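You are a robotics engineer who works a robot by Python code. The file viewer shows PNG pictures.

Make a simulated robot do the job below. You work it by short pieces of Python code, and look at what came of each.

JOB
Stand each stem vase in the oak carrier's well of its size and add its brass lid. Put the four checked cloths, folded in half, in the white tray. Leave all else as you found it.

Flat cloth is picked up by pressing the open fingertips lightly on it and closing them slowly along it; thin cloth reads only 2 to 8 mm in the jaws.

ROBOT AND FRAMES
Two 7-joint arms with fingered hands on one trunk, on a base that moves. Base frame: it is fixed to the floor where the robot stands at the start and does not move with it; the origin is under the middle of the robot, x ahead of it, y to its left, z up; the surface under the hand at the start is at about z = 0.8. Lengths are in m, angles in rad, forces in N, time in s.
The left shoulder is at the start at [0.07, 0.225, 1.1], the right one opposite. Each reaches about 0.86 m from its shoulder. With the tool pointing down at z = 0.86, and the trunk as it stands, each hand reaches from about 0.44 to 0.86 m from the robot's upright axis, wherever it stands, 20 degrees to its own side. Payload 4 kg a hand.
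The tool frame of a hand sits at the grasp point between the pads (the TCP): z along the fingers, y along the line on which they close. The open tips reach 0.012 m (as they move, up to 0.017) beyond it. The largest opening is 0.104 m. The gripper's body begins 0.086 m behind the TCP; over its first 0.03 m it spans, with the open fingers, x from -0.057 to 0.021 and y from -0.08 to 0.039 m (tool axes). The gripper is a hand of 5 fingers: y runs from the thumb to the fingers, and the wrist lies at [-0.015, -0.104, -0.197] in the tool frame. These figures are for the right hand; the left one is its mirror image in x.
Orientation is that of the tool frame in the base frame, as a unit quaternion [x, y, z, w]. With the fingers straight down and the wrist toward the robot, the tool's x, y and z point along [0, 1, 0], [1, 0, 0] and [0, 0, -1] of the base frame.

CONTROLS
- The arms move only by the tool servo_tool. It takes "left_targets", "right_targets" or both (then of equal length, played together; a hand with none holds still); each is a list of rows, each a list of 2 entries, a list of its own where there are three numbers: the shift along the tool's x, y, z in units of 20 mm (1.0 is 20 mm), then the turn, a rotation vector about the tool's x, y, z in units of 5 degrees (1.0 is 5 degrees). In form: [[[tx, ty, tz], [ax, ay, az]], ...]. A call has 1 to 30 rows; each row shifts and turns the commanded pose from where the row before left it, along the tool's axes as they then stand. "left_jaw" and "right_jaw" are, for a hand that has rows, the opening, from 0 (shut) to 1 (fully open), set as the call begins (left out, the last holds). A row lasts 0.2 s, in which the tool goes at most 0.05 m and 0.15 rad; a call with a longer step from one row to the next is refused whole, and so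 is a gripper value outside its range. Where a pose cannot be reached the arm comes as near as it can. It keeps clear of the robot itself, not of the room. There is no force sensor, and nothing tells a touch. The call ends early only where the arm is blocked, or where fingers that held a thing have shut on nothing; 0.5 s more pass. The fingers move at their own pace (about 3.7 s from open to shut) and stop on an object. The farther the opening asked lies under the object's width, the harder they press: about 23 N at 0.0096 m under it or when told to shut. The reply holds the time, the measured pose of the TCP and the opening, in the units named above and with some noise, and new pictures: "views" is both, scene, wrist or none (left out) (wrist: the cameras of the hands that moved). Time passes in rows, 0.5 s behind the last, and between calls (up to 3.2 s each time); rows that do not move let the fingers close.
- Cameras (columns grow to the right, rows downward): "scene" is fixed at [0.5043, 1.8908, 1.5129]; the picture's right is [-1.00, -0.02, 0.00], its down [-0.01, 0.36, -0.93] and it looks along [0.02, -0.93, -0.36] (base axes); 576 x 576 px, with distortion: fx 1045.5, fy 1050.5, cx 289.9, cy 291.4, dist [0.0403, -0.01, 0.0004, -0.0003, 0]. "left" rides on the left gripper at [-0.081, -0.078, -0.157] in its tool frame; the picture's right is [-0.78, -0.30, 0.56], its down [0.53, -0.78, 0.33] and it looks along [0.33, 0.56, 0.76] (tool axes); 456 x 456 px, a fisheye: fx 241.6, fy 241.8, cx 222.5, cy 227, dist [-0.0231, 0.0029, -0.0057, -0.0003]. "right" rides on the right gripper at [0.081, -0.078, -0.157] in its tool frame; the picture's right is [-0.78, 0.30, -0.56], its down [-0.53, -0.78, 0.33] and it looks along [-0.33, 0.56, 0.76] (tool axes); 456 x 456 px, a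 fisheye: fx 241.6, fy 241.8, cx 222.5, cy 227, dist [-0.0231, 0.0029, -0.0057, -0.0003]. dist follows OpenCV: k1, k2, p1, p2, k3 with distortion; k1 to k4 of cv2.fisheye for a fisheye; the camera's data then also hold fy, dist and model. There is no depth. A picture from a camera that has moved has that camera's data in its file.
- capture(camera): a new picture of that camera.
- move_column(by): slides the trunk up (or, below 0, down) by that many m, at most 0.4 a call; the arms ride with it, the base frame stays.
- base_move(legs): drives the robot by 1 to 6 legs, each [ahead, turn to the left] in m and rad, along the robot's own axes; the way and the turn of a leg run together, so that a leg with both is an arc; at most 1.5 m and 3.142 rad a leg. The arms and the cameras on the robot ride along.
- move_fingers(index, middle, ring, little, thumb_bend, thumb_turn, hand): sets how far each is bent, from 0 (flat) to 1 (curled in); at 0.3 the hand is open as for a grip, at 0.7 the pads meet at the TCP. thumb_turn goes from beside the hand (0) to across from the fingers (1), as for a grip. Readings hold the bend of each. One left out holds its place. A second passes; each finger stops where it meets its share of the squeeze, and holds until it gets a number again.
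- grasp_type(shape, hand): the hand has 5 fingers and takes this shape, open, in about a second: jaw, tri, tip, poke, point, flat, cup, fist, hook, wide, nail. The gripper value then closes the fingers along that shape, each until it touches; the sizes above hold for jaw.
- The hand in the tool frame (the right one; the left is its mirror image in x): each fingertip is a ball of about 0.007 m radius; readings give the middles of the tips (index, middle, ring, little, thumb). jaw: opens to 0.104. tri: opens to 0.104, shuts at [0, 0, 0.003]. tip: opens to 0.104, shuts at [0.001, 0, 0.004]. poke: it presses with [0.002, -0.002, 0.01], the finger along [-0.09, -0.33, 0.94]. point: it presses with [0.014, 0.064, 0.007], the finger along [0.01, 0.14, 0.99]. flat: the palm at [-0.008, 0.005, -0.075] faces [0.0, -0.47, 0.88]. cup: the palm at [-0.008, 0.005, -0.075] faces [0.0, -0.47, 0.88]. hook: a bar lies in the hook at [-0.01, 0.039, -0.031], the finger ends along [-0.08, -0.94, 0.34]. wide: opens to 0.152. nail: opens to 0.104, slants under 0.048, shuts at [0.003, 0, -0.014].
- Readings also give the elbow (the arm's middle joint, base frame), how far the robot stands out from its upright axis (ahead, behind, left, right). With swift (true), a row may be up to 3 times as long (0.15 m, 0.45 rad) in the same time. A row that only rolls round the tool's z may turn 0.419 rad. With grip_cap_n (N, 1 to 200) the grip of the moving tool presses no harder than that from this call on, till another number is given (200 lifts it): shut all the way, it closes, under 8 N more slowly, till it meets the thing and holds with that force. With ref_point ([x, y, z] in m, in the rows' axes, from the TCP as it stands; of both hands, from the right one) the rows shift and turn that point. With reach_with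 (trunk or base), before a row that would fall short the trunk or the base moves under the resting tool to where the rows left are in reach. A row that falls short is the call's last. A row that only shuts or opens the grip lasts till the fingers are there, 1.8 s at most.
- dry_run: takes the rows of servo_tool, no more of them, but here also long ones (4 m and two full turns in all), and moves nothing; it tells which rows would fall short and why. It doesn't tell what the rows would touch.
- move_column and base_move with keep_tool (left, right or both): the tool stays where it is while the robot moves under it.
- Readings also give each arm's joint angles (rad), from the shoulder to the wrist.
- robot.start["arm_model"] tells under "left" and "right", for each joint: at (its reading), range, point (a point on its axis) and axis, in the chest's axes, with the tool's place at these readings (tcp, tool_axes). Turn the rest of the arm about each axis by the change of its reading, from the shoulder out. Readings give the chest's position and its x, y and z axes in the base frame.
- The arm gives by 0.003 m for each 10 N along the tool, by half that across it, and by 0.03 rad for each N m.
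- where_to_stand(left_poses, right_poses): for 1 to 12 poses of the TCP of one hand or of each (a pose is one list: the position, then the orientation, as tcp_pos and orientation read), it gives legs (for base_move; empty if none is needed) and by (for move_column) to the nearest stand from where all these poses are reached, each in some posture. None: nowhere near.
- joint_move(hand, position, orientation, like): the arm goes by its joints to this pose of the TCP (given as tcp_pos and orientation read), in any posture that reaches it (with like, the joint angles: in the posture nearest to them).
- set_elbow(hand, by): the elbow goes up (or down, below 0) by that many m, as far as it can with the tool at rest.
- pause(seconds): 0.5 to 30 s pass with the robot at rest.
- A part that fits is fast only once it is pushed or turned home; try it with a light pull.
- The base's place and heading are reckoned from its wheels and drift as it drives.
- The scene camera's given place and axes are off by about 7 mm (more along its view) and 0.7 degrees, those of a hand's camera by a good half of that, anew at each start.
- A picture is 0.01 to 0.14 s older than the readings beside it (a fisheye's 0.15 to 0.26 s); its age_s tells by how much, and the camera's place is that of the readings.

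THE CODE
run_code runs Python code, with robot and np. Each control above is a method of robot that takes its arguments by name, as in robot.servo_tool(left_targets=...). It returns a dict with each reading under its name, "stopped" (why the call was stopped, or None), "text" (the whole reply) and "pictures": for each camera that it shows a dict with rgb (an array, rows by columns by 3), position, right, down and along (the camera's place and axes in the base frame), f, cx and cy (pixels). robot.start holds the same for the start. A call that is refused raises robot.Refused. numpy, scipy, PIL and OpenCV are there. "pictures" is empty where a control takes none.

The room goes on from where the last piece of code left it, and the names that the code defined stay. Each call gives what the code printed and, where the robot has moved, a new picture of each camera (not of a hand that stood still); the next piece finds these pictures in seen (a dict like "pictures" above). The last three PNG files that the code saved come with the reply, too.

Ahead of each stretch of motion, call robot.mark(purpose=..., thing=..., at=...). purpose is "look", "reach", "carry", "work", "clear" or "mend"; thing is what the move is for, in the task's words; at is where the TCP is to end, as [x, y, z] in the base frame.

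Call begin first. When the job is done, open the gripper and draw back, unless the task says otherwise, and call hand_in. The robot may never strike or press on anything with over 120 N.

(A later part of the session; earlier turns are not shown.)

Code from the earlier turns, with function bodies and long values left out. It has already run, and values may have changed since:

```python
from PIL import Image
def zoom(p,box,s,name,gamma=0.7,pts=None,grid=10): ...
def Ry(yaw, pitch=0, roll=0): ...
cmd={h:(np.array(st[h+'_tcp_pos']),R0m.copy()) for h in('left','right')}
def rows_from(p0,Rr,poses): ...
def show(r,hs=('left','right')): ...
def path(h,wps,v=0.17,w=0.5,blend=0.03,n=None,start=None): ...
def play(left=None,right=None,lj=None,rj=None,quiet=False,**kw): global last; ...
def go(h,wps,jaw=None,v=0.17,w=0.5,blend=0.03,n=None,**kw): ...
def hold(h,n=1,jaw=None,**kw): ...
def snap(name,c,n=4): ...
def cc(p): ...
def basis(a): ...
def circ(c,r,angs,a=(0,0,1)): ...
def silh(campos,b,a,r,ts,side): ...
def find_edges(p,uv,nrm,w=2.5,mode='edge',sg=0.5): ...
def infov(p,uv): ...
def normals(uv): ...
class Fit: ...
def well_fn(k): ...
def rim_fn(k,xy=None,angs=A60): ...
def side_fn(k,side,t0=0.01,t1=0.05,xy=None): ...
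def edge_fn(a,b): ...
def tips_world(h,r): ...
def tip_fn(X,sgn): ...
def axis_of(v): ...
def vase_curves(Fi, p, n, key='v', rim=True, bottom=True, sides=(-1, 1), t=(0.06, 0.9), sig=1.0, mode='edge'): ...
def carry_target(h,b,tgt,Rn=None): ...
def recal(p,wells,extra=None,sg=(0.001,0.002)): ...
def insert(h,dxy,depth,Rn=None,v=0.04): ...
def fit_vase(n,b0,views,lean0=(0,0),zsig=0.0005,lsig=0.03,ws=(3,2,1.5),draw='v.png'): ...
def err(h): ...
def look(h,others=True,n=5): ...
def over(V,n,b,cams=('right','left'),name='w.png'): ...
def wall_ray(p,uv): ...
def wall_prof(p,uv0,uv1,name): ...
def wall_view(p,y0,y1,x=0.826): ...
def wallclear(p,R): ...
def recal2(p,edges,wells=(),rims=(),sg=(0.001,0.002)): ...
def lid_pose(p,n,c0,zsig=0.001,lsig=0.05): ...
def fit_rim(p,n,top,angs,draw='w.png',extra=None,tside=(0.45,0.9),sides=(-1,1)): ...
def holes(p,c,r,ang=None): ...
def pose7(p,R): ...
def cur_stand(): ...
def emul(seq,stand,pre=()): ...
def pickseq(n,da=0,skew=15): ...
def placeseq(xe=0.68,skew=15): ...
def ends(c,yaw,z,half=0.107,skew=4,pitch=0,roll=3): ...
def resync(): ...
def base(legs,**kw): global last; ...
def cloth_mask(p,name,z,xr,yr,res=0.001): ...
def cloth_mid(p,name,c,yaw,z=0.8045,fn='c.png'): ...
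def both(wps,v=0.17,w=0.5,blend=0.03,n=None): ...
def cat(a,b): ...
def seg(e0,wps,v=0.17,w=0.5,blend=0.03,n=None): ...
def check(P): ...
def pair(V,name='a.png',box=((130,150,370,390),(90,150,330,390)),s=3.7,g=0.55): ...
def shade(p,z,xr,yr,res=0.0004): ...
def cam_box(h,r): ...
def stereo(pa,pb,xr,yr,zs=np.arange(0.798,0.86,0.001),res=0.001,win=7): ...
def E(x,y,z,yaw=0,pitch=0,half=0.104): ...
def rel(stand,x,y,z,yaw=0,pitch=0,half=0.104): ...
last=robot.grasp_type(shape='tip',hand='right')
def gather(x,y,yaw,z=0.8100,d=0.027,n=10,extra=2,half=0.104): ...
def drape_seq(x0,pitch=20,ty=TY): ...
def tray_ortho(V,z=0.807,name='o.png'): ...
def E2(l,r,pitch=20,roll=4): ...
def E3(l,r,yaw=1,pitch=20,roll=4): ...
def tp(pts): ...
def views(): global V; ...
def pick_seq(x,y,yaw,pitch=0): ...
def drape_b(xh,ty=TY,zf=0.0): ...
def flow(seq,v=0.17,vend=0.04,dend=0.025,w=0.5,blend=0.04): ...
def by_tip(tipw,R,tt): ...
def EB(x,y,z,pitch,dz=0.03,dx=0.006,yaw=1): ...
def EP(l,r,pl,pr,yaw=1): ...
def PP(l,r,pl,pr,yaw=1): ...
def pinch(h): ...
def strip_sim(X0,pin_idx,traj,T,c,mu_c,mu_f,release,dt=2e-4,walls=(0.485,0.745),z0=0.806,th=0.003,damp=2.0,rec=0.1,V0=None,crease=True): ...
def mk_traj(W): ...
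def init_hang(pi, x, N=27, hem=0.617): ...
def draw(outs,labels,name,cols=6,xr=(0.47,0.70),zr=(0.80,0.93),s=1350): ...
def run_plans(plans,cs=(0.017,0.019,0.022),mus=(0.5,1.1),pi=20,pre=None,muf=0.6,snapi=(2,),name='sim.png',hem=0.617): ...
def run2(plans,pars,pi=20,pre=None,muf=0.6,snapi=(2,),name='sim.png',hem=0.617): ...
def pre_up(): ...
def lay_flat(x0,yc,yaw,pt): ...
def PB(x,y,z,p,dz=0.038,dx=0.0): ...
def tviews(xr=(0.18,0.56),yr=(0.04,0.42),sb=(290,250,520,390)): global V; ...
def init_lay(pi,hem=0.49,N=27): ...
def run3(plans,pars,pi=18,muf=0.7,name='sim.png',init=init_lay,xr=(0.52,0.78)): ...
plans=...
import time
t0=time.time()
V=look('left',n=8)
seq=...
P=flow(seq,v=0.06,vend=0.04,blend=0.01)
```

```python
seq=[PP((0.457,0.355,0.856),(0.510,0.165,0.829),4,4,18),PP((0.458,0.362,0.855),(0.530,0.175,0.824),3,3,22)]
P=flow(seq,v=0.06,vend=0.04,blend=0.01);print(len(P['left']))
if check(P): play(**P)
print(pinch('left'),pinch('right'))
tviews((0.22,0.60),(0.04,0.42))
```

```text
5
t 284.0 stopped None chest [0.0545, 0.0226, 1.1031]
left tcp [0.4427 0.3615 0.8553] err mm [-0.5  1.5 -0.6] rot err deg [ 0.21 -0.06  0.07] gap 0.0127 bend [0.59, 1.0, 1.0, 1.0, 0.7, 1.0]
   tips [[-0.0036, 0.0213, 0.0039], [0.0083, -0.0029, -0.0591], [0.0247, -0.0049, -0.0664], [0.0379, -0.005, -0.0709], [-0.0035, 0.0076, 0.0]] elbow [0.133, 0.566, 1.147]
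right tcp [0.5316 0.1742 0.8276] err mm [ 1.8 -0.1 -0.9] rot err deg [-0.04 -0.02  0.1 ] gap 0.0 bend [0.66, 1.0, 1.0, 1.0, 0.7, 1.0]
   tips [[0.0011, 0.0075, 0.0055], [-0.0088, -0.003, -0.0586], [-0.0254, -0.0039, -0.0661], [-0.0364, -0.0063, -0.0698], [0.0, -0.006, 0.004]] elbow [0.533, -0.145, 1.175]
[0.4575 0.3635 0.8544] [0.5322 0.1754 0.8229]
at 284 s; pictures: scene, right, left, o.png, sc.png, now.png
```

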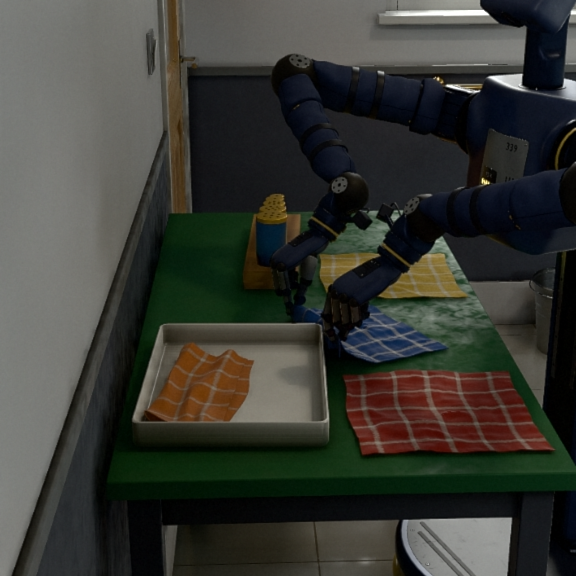

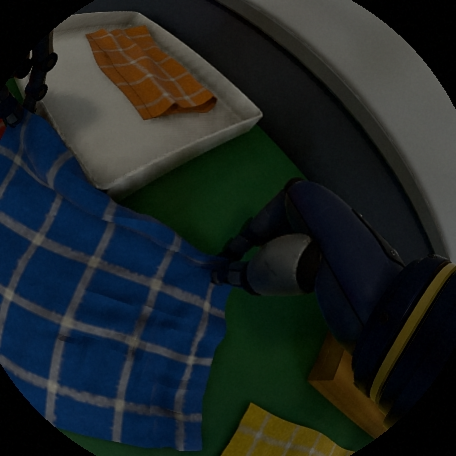

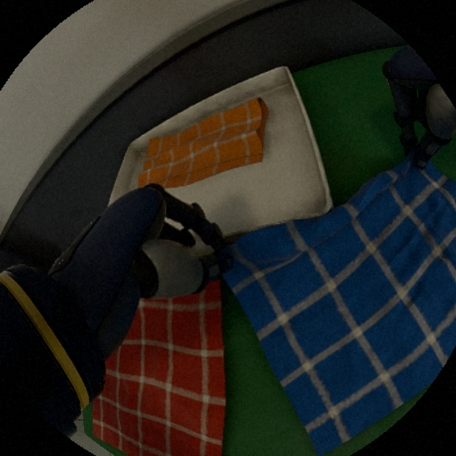

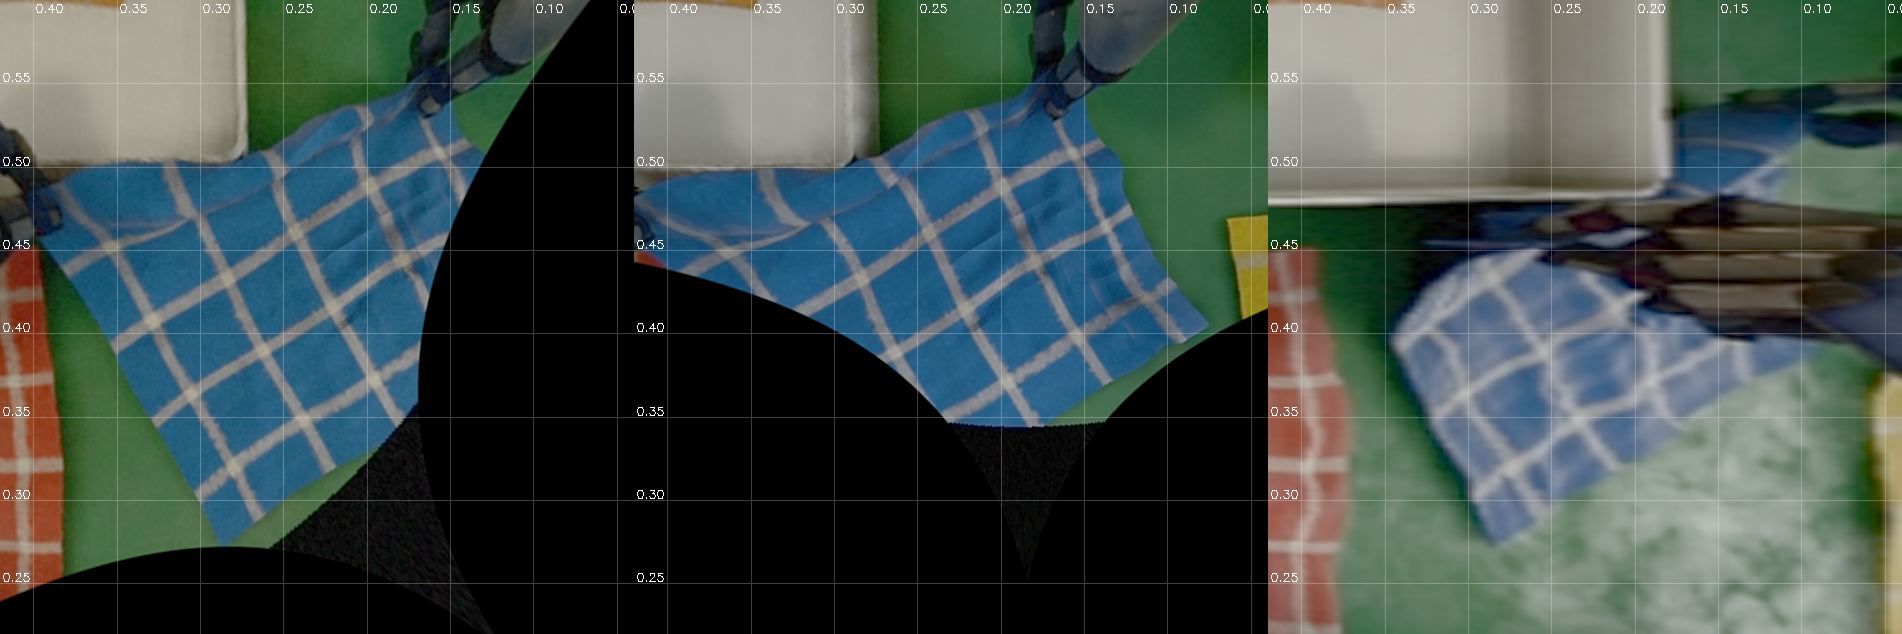

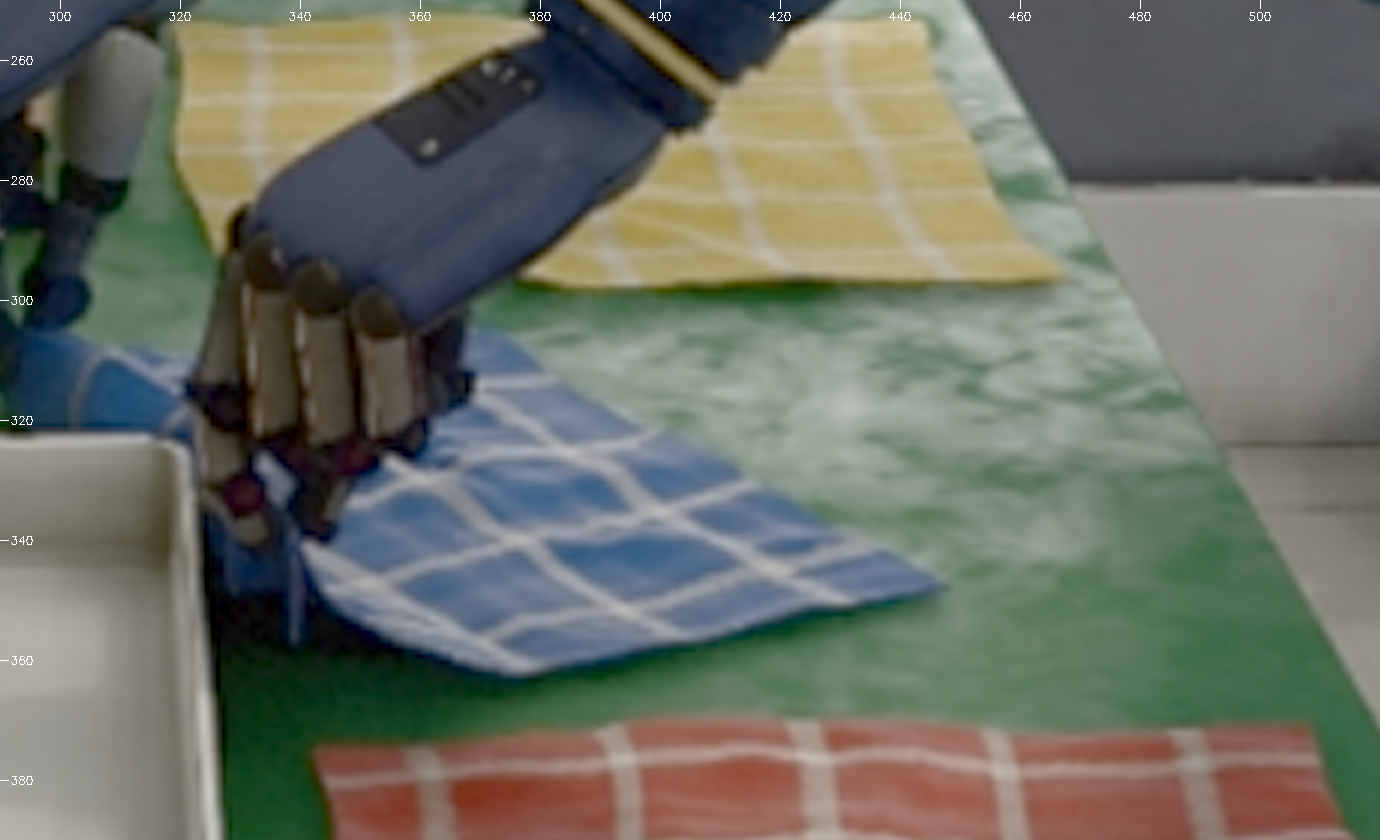

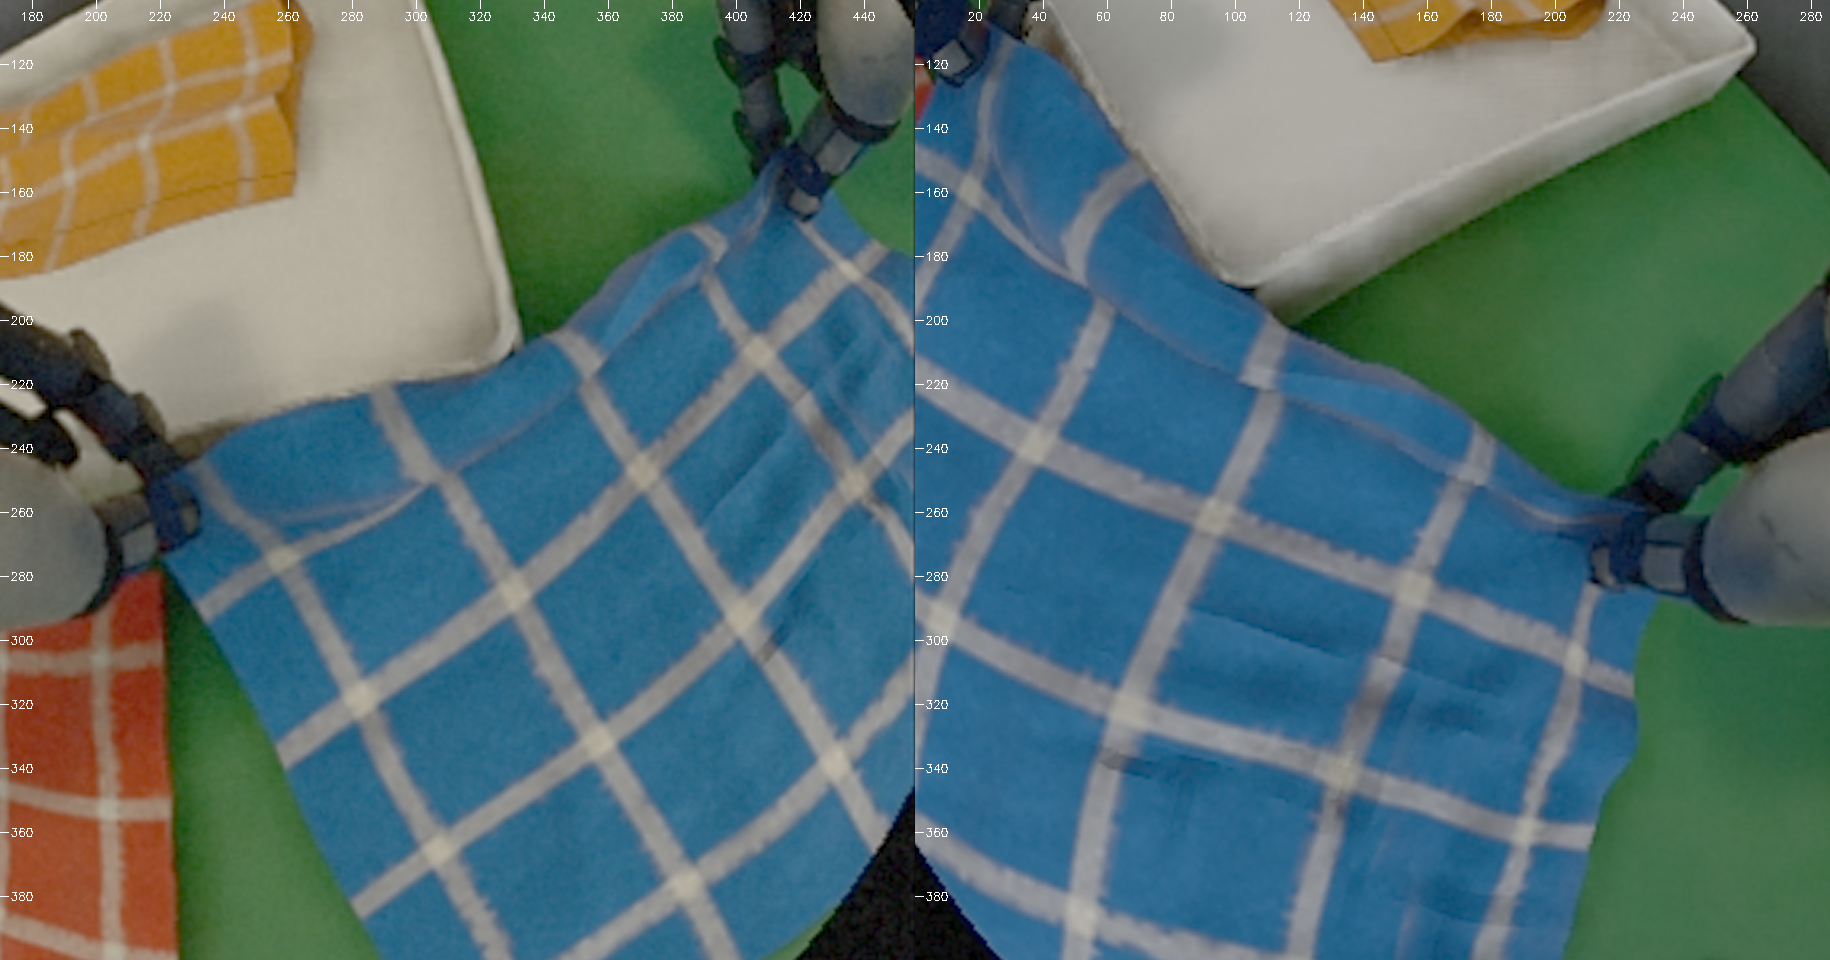

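```python
V=look('left',n=10)
Image.fromarray(np.hstack([zoom(V['right'],(170,240,261,380),7,None,0.4,grid=10),zoom(V['scene'],(270,280,400,380),9.8,None,0.45,grid=10)])).save('now.png')
tp({'s3x5':((438,185),(207,307)),'s3x4':((407,210),(156,285)),'s3x3':((372,247),(94,262)),'s3x2':((331,285),(38,239)),'s4x4':((437,252),(134,342)),'s4x3':((402,292),(67,323))})
```

```text
s3x5 [0.5031 0.1582 0.8119] [array([-0.4, -0.7]), array([-0.4,  0.8])]
s3x4 [0.4878 0.1987 0.8042] [array([0.2, 0.3]), array([ 0.2, -0.4])]
s3x3 [0.4599 0.2419 0.8059] [array([-0., -0.]), array([-0.,  0.])]
s3x2 [0.4332 0.2832 0.8036] [array([-0. , -0.1]), array([-0. ,  0.1])]
s4x4 [0.4432 0.179  0.8032] [array([-0., -0.]), array([-0.,  0.])]
s4x3 [0.4152 0.2208 0.8082] [array([0.5, 0.6]), array([ 0.2, -0.9])]
at 284 s; pictures: now.png
```

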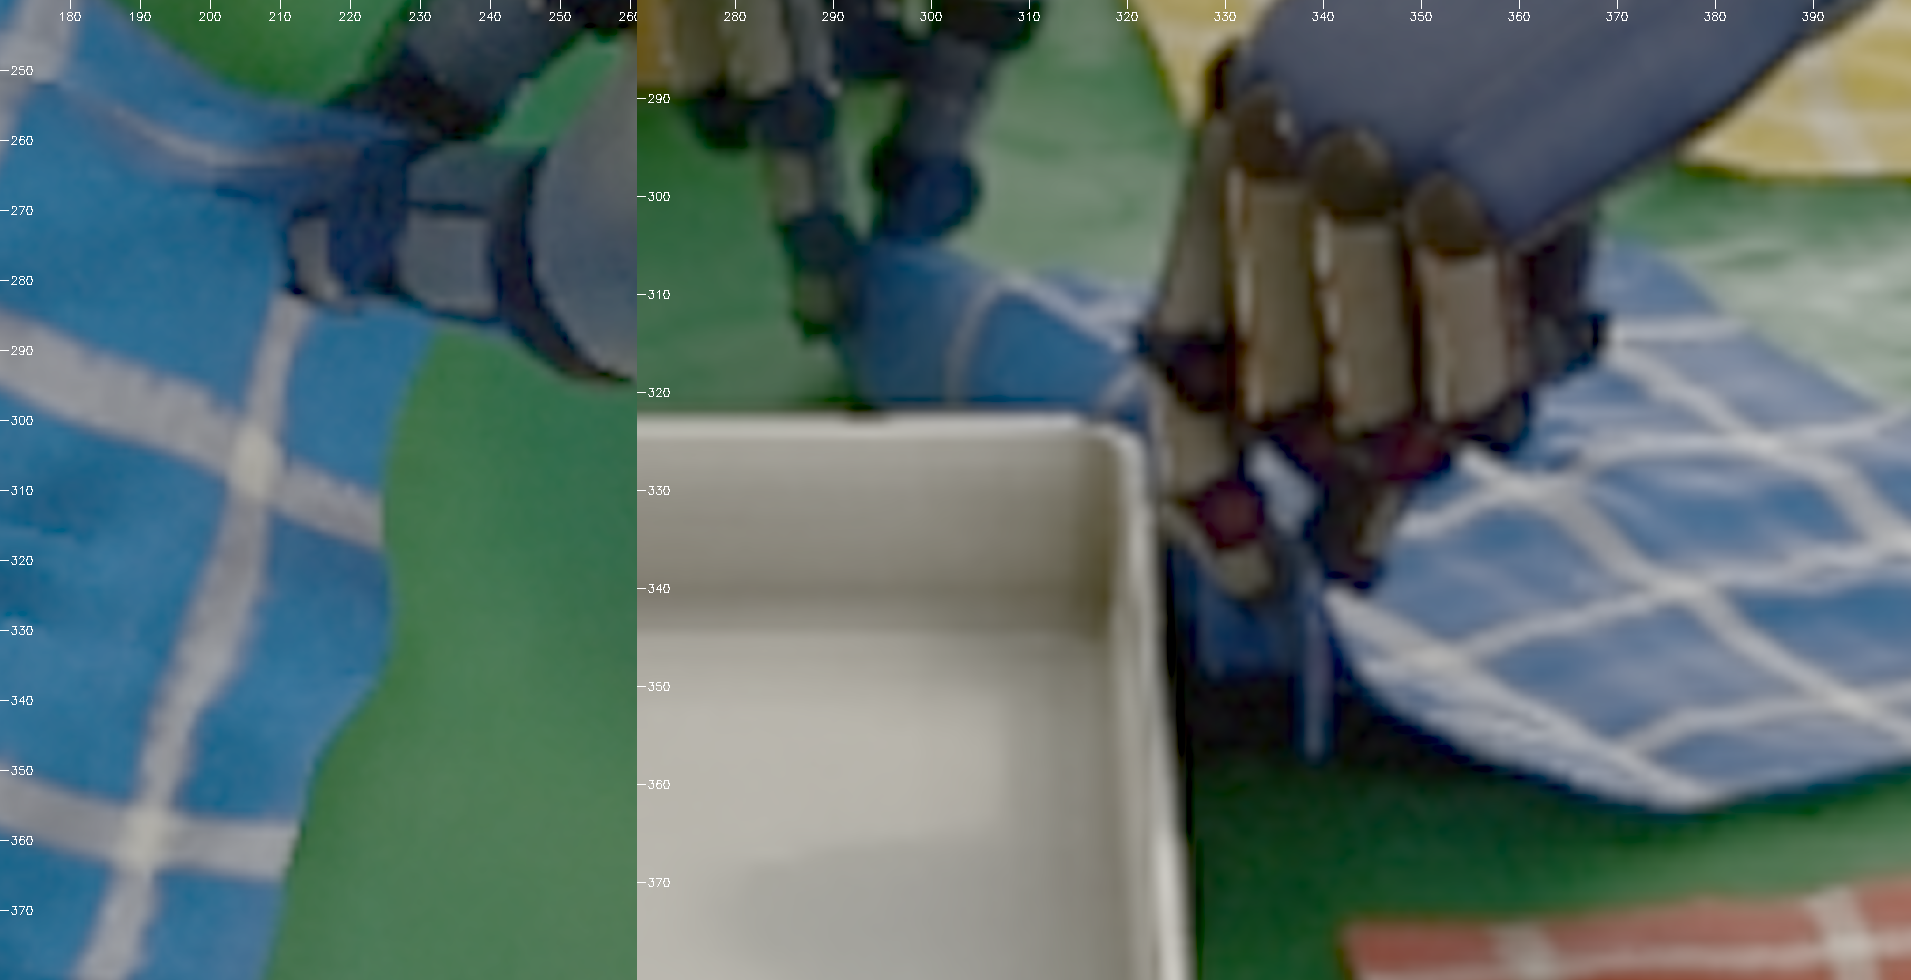

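```python
robot.mark(purpose='mend',thing='blue checked cloth',at=[0.40,0.112,0.83])
p0,R0_=cmd['right']
Rd=Ry(18,-10,4)
tt=np.array([0.003,0.033,0.006])
hov=by_tip((0.426,0.120,0.826),Rd,tt)
pth=[cmd['right']]*2+path('right',[(p0+[-0.003,-0.001,0.04],None),(np.array([0.47,0.145,0.872]),Ry(20,-4,4)),hov],v=0.13,blend=0.025)
end=by_tip((0.295,0.112,0.809),Ry(12,-18,4),tt)
print(len(pth),robot.dry_run(right_targets=rows_from(*cmd['right'],pth+[end]))['text'][:400])
```

```text
12 right hand would fall short: row 13 (row 13: joint 4 at its end (1 is at the shoulder); short by 0.055 m and 0.07 rad; the last pose is in reach with the trunk moved by 0.05 m; with reach_with the robot looks for a place from which the rows are in reach)
right fingertips at the last pose, as now bent (base frame): [[0.273, 0.104, 0.817], [0.286, 0.092, 0.88], [0.29, 0.077, 0.886], [0.292, 0.064, 0
at 284 s; pictures: scene
```

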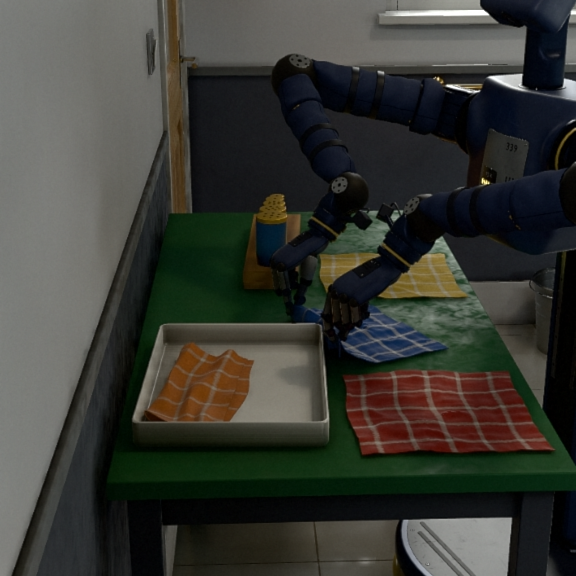

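```python
for x in(0.31,0.325,0.34):
  for yw,pt in((12,-18),(12,-10),(0,-12),(0,-20),(-10,-20)):
    end=by_tip((x,0.112,0.809),Ry(yw,pt,4),np.array([0.003,0.027,0.006]))
    print(x,yw,pt,robot.dry_run(right_targets=rows_from(*cmd['right'],pth+[end]))['text'].split('\n')[0][:130])
```

```text
0.31 12 -18 every row is in reach
0.31 12 -10 right hand would fall short: row 13 (row 13: joint 4 at its end (1 is at the shoulder); short by 0.057 m and 0.052 rad; the last p
0.31 0 -12 right hand would fall short: row 13 (row 13: the arm would meet the robot's body; short by 0.004 m and 0.017 rad; the last pose is
0.31 0 -20 every row is in reach
0.31 -10 -20 every row is in reach
0.325 12 -18 every row is in reach
0.325 12 -10 right hand would fall short: row 13 (row 13: joint 4 at its end (1 is at the shoulder); short by 0.045 m and 0.052 rad; the last p
0.325 0 -12 every row is in reach
0.325 0 -20 every row is in reach
0.325 -10 -20 every row is in reach
0.34 12 -18 every row is in reach
0.34 12 -10 right hand would fall short: row 13 (row 13: joint 4 at its end (1 is at the shoulder); short by 0.022 m and 0.017 rad; the last p
0.34 0 -12 every row is in reach
0.34 0 -20 every row is in reach
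0.34 -10 -20 every row is in reach
at 284 s; pictures: scene
```

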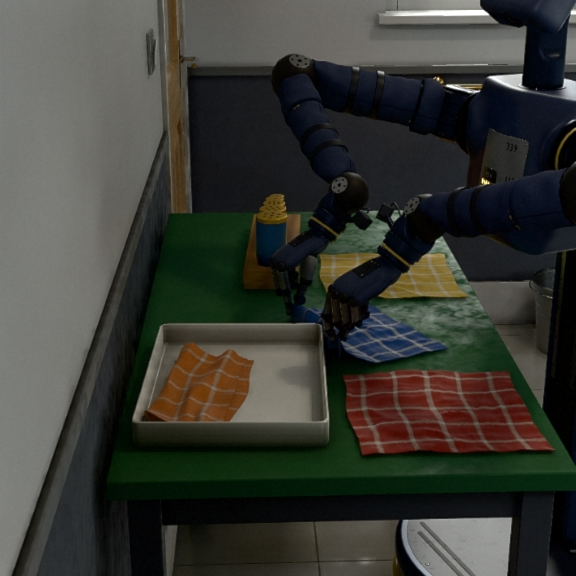

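```python
Rd=Ry(4,-16,4)
tt=np.array([0.003,0.027,0.006])
hov=by_tip((0.426,0.120,0.824),Rd,tt)
pth=[cmd['right']]*2+path('right',[(p0+[-0.003,-0.001,0.04],None),(np.array([0.46,0.140,0.868]),Ry(10,-9,4)),hov],v=0.14,blend=0.025)
end=by_tip((0.32,0.112,0.809),Rd,tt)
print(len(pth),robot.dry_run(right_targets=rows_from(*cmd['right'],pth+[end]))['text'][:100])
play(right=pth,rj=0.4)
tviews((0.22,0.62),(0.04,0.42))
```

```text
11 every row is in reach
right fingertips at the last pose, as now bent (base frame): [[0.303, 0.108, 0
t 287.6 stopped None chest [0.0546, 0.0226, 1.1038]
right tcp [0.4036 0.1149 0.8363] err mm [ 1.7  0.  -0.7] rot err deg [-0.26 -0.12 -0.13] gap 0.0424 bend [0.53, 0.93, 0.95, 0.96, 0.54, 1.0]
   tips [[-0.0005, 0.0281, 0.0038], [-0.0093, -0.004, -0.0476], [-0.0247, -0.0074, -0.0564], [-0.0358, -0.0071, -0.0621], [0.0001, -0.0293, 0.0027]] elbow [0.532, -0.14, 1.182]
at 288 s; pictures: scene, right, o.png, sc.png, now.png
```

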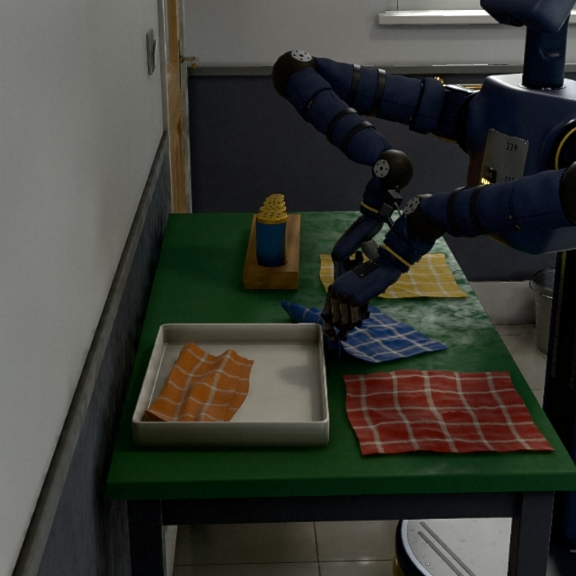

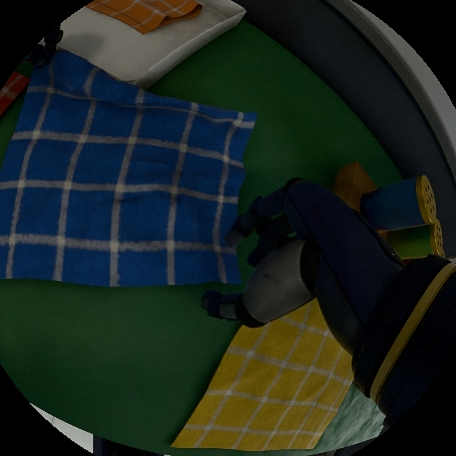

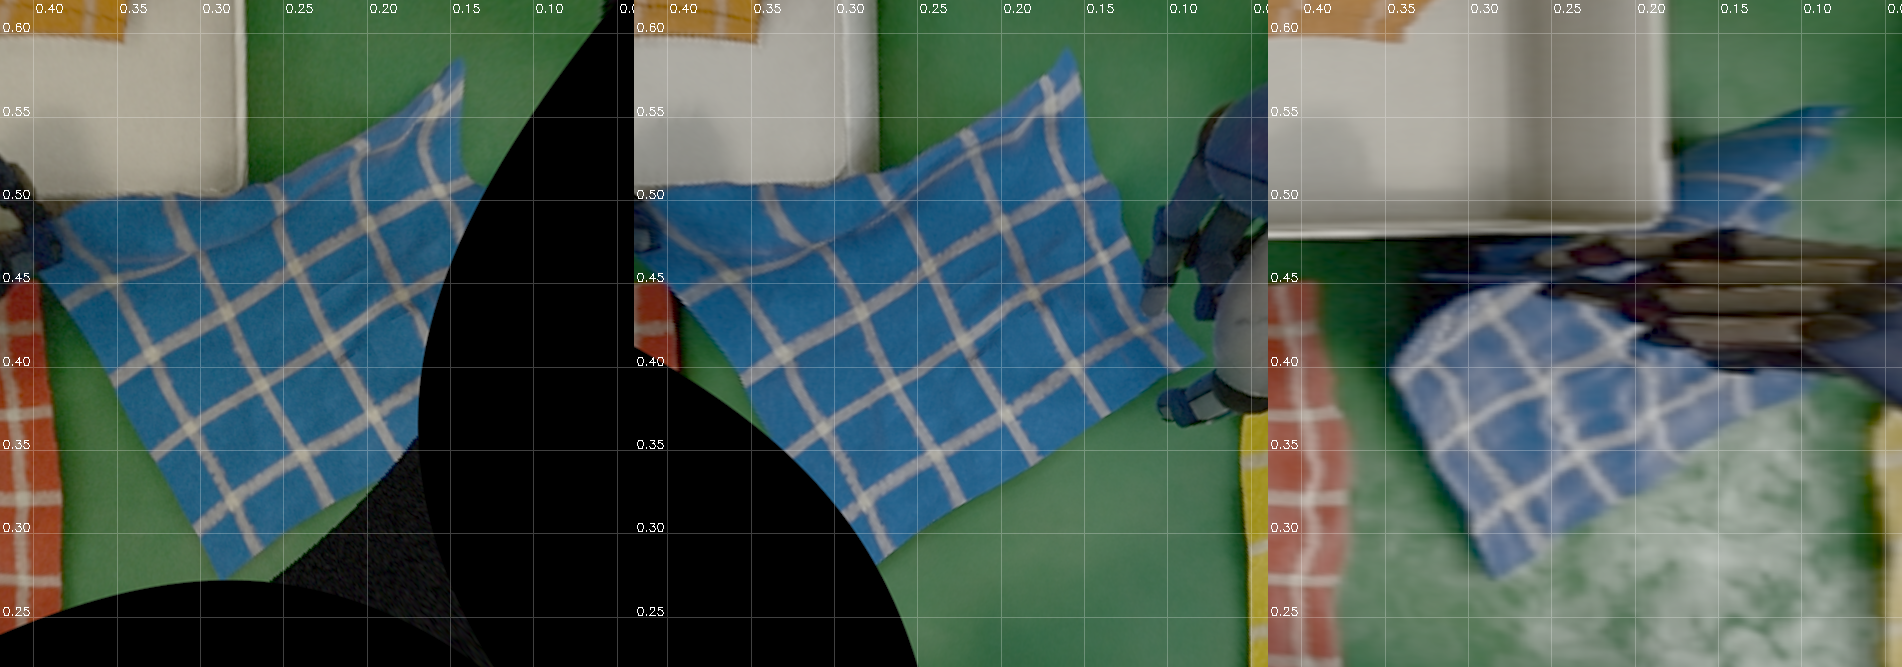

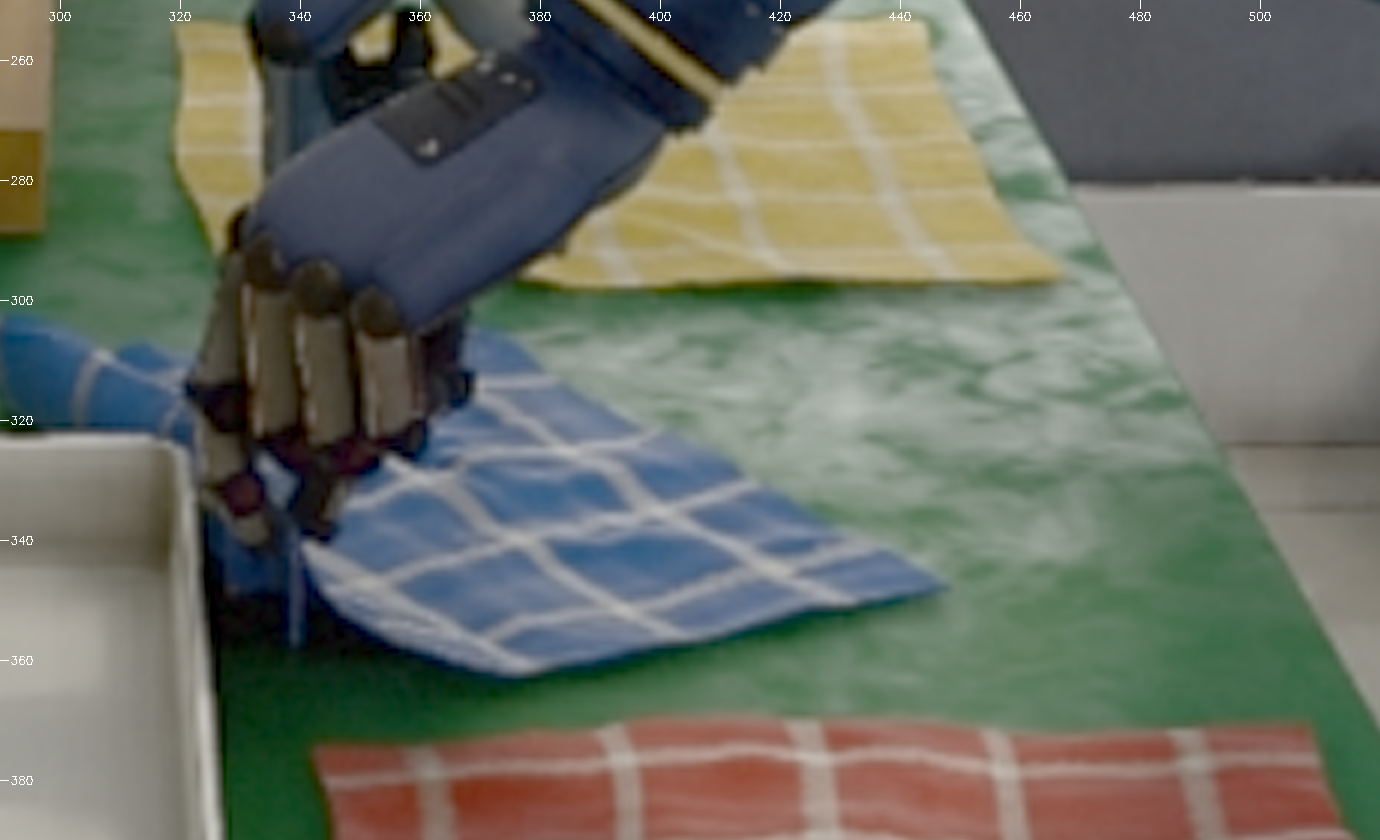

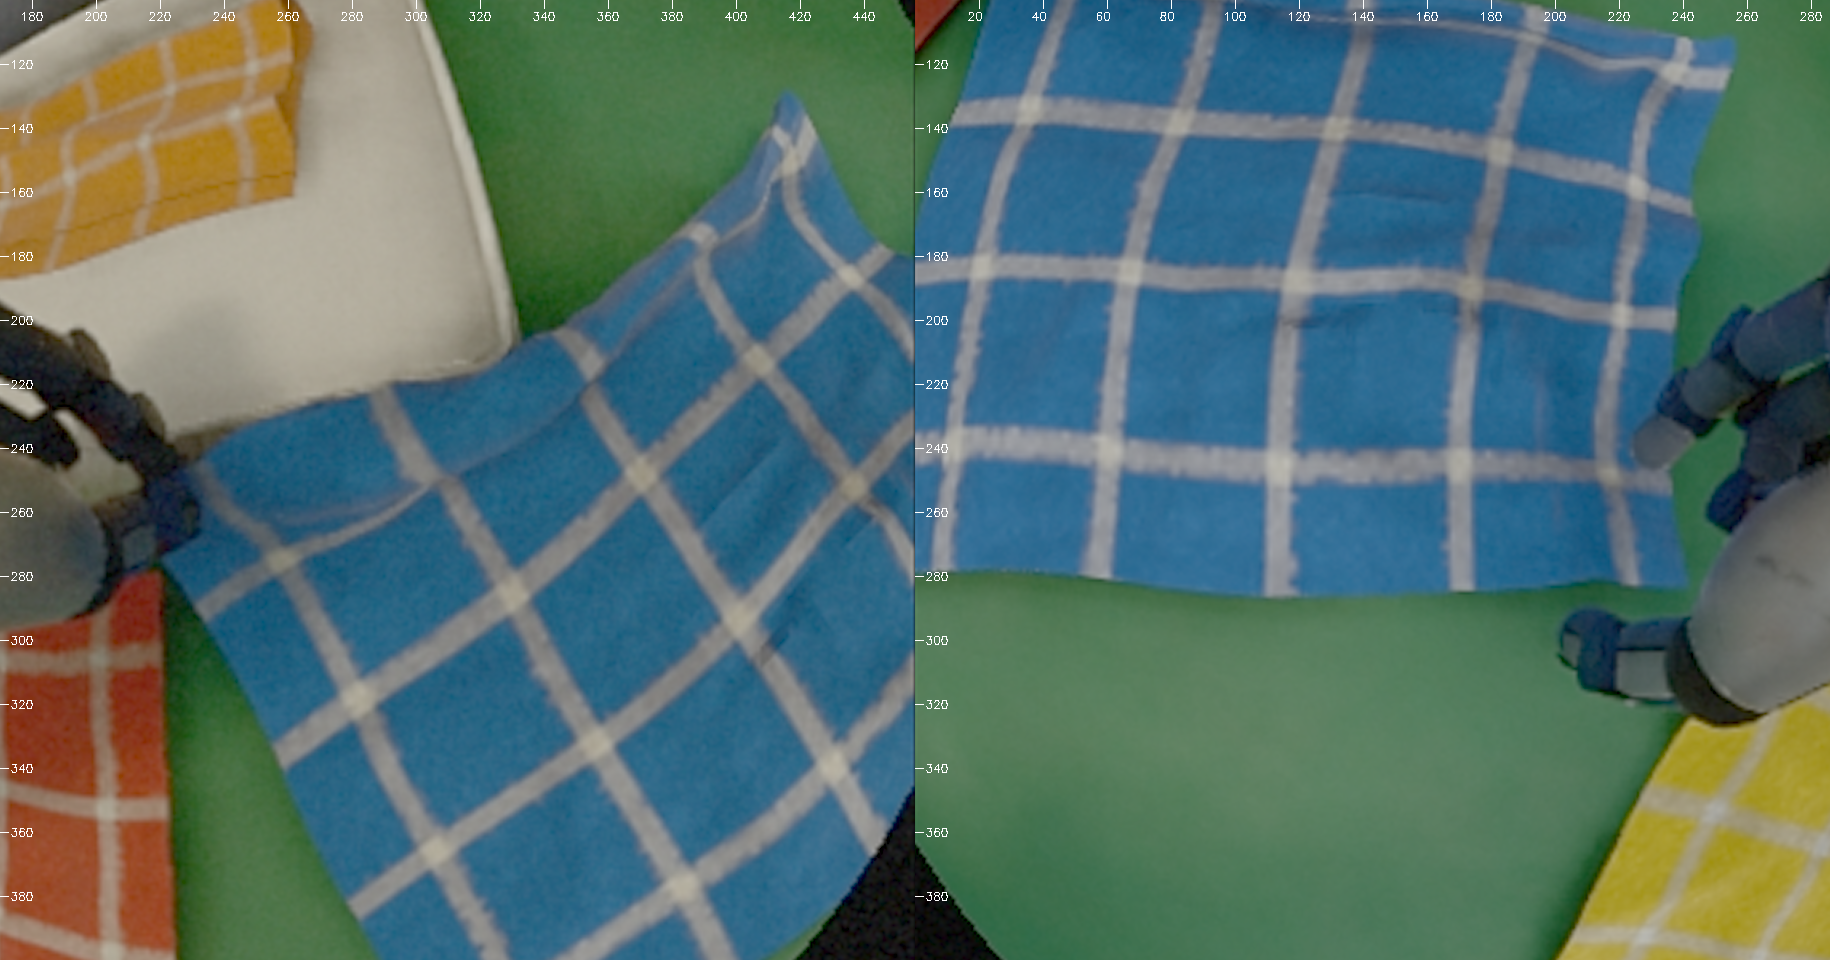

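```python
tt=np.array(last['right_fingertips'][0])
robot.mark(purpose='mend',thing='blue checked cloth',at=[0.30,0.10,0.82])
a=np.array([0.4265,0.121,0.8072]);b=np.array([0.322,0.108,0.8072])
down=[by_tip(a+[0,0,dz],Rd,tt) for dz in(0.008,0.003,0.0)]
n=16;w=np.minimum(1,np.minimum(np.arange(n)+0.5,n-np.arange(n)-0.5)/2.2);u=np.cumsum(w)/w.sum()
drag=[by_tip(a+(b-a)*k,Rd,tt) for k in u]
Lp=[cmd['left']]*3+path('left',[PP((0.444,0.352,0.845),(0,0,0),3,0,14)['left']],n=n)
P={'left':Lp,'right':down+drag}
if check(P): play(**P)
tviews((0.2,0.62),(0.04,0.42))
```

```text
t 291.9 stopped None chest [0.0546, 0.0227, 1.1063]
left tcp [0.4282 0.3537 0.8446] err mm [-0.8  1.6 -1.3] rot err deg [-0.07  0.14  0.25] gap 0.0127 bend [0.59, 1.0, 1.0, 1.0, 0.7, 1.0]
   tips [[-0.0036, 0.0213, 0.0039], [0.0083, -0.0029, -0.0591], [0.0247, -0.0049, -0.0664], [0.0379, -0.005, -0.0709], [-0.0035, 0.0076, 0.0]] elbow [0.117, 0.572, 1.141]
right tcp [0.2994 0.1067 0.8204] err mm [3.3 0.3 1.8] rot err deg [ 0.08 -0.75 -0.2 ] gap 0.0409 bend [0.52, 0.93, 0.95, 0.96, 0.54, 1.0]
   tips [[0.0, 0.0296, 0.0044], [-0.0093, -0.004, -0.0476], [-0.0247, -0.0074, -0.0564], [-0.0358, -0.0071, -0.0621], [0.0001, -0.0293, 0.0027]] elbow [0.525, -0.051, 1.118]
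at 292 s; pictures: scene, right, left, o.png, sc.png, now.png
```

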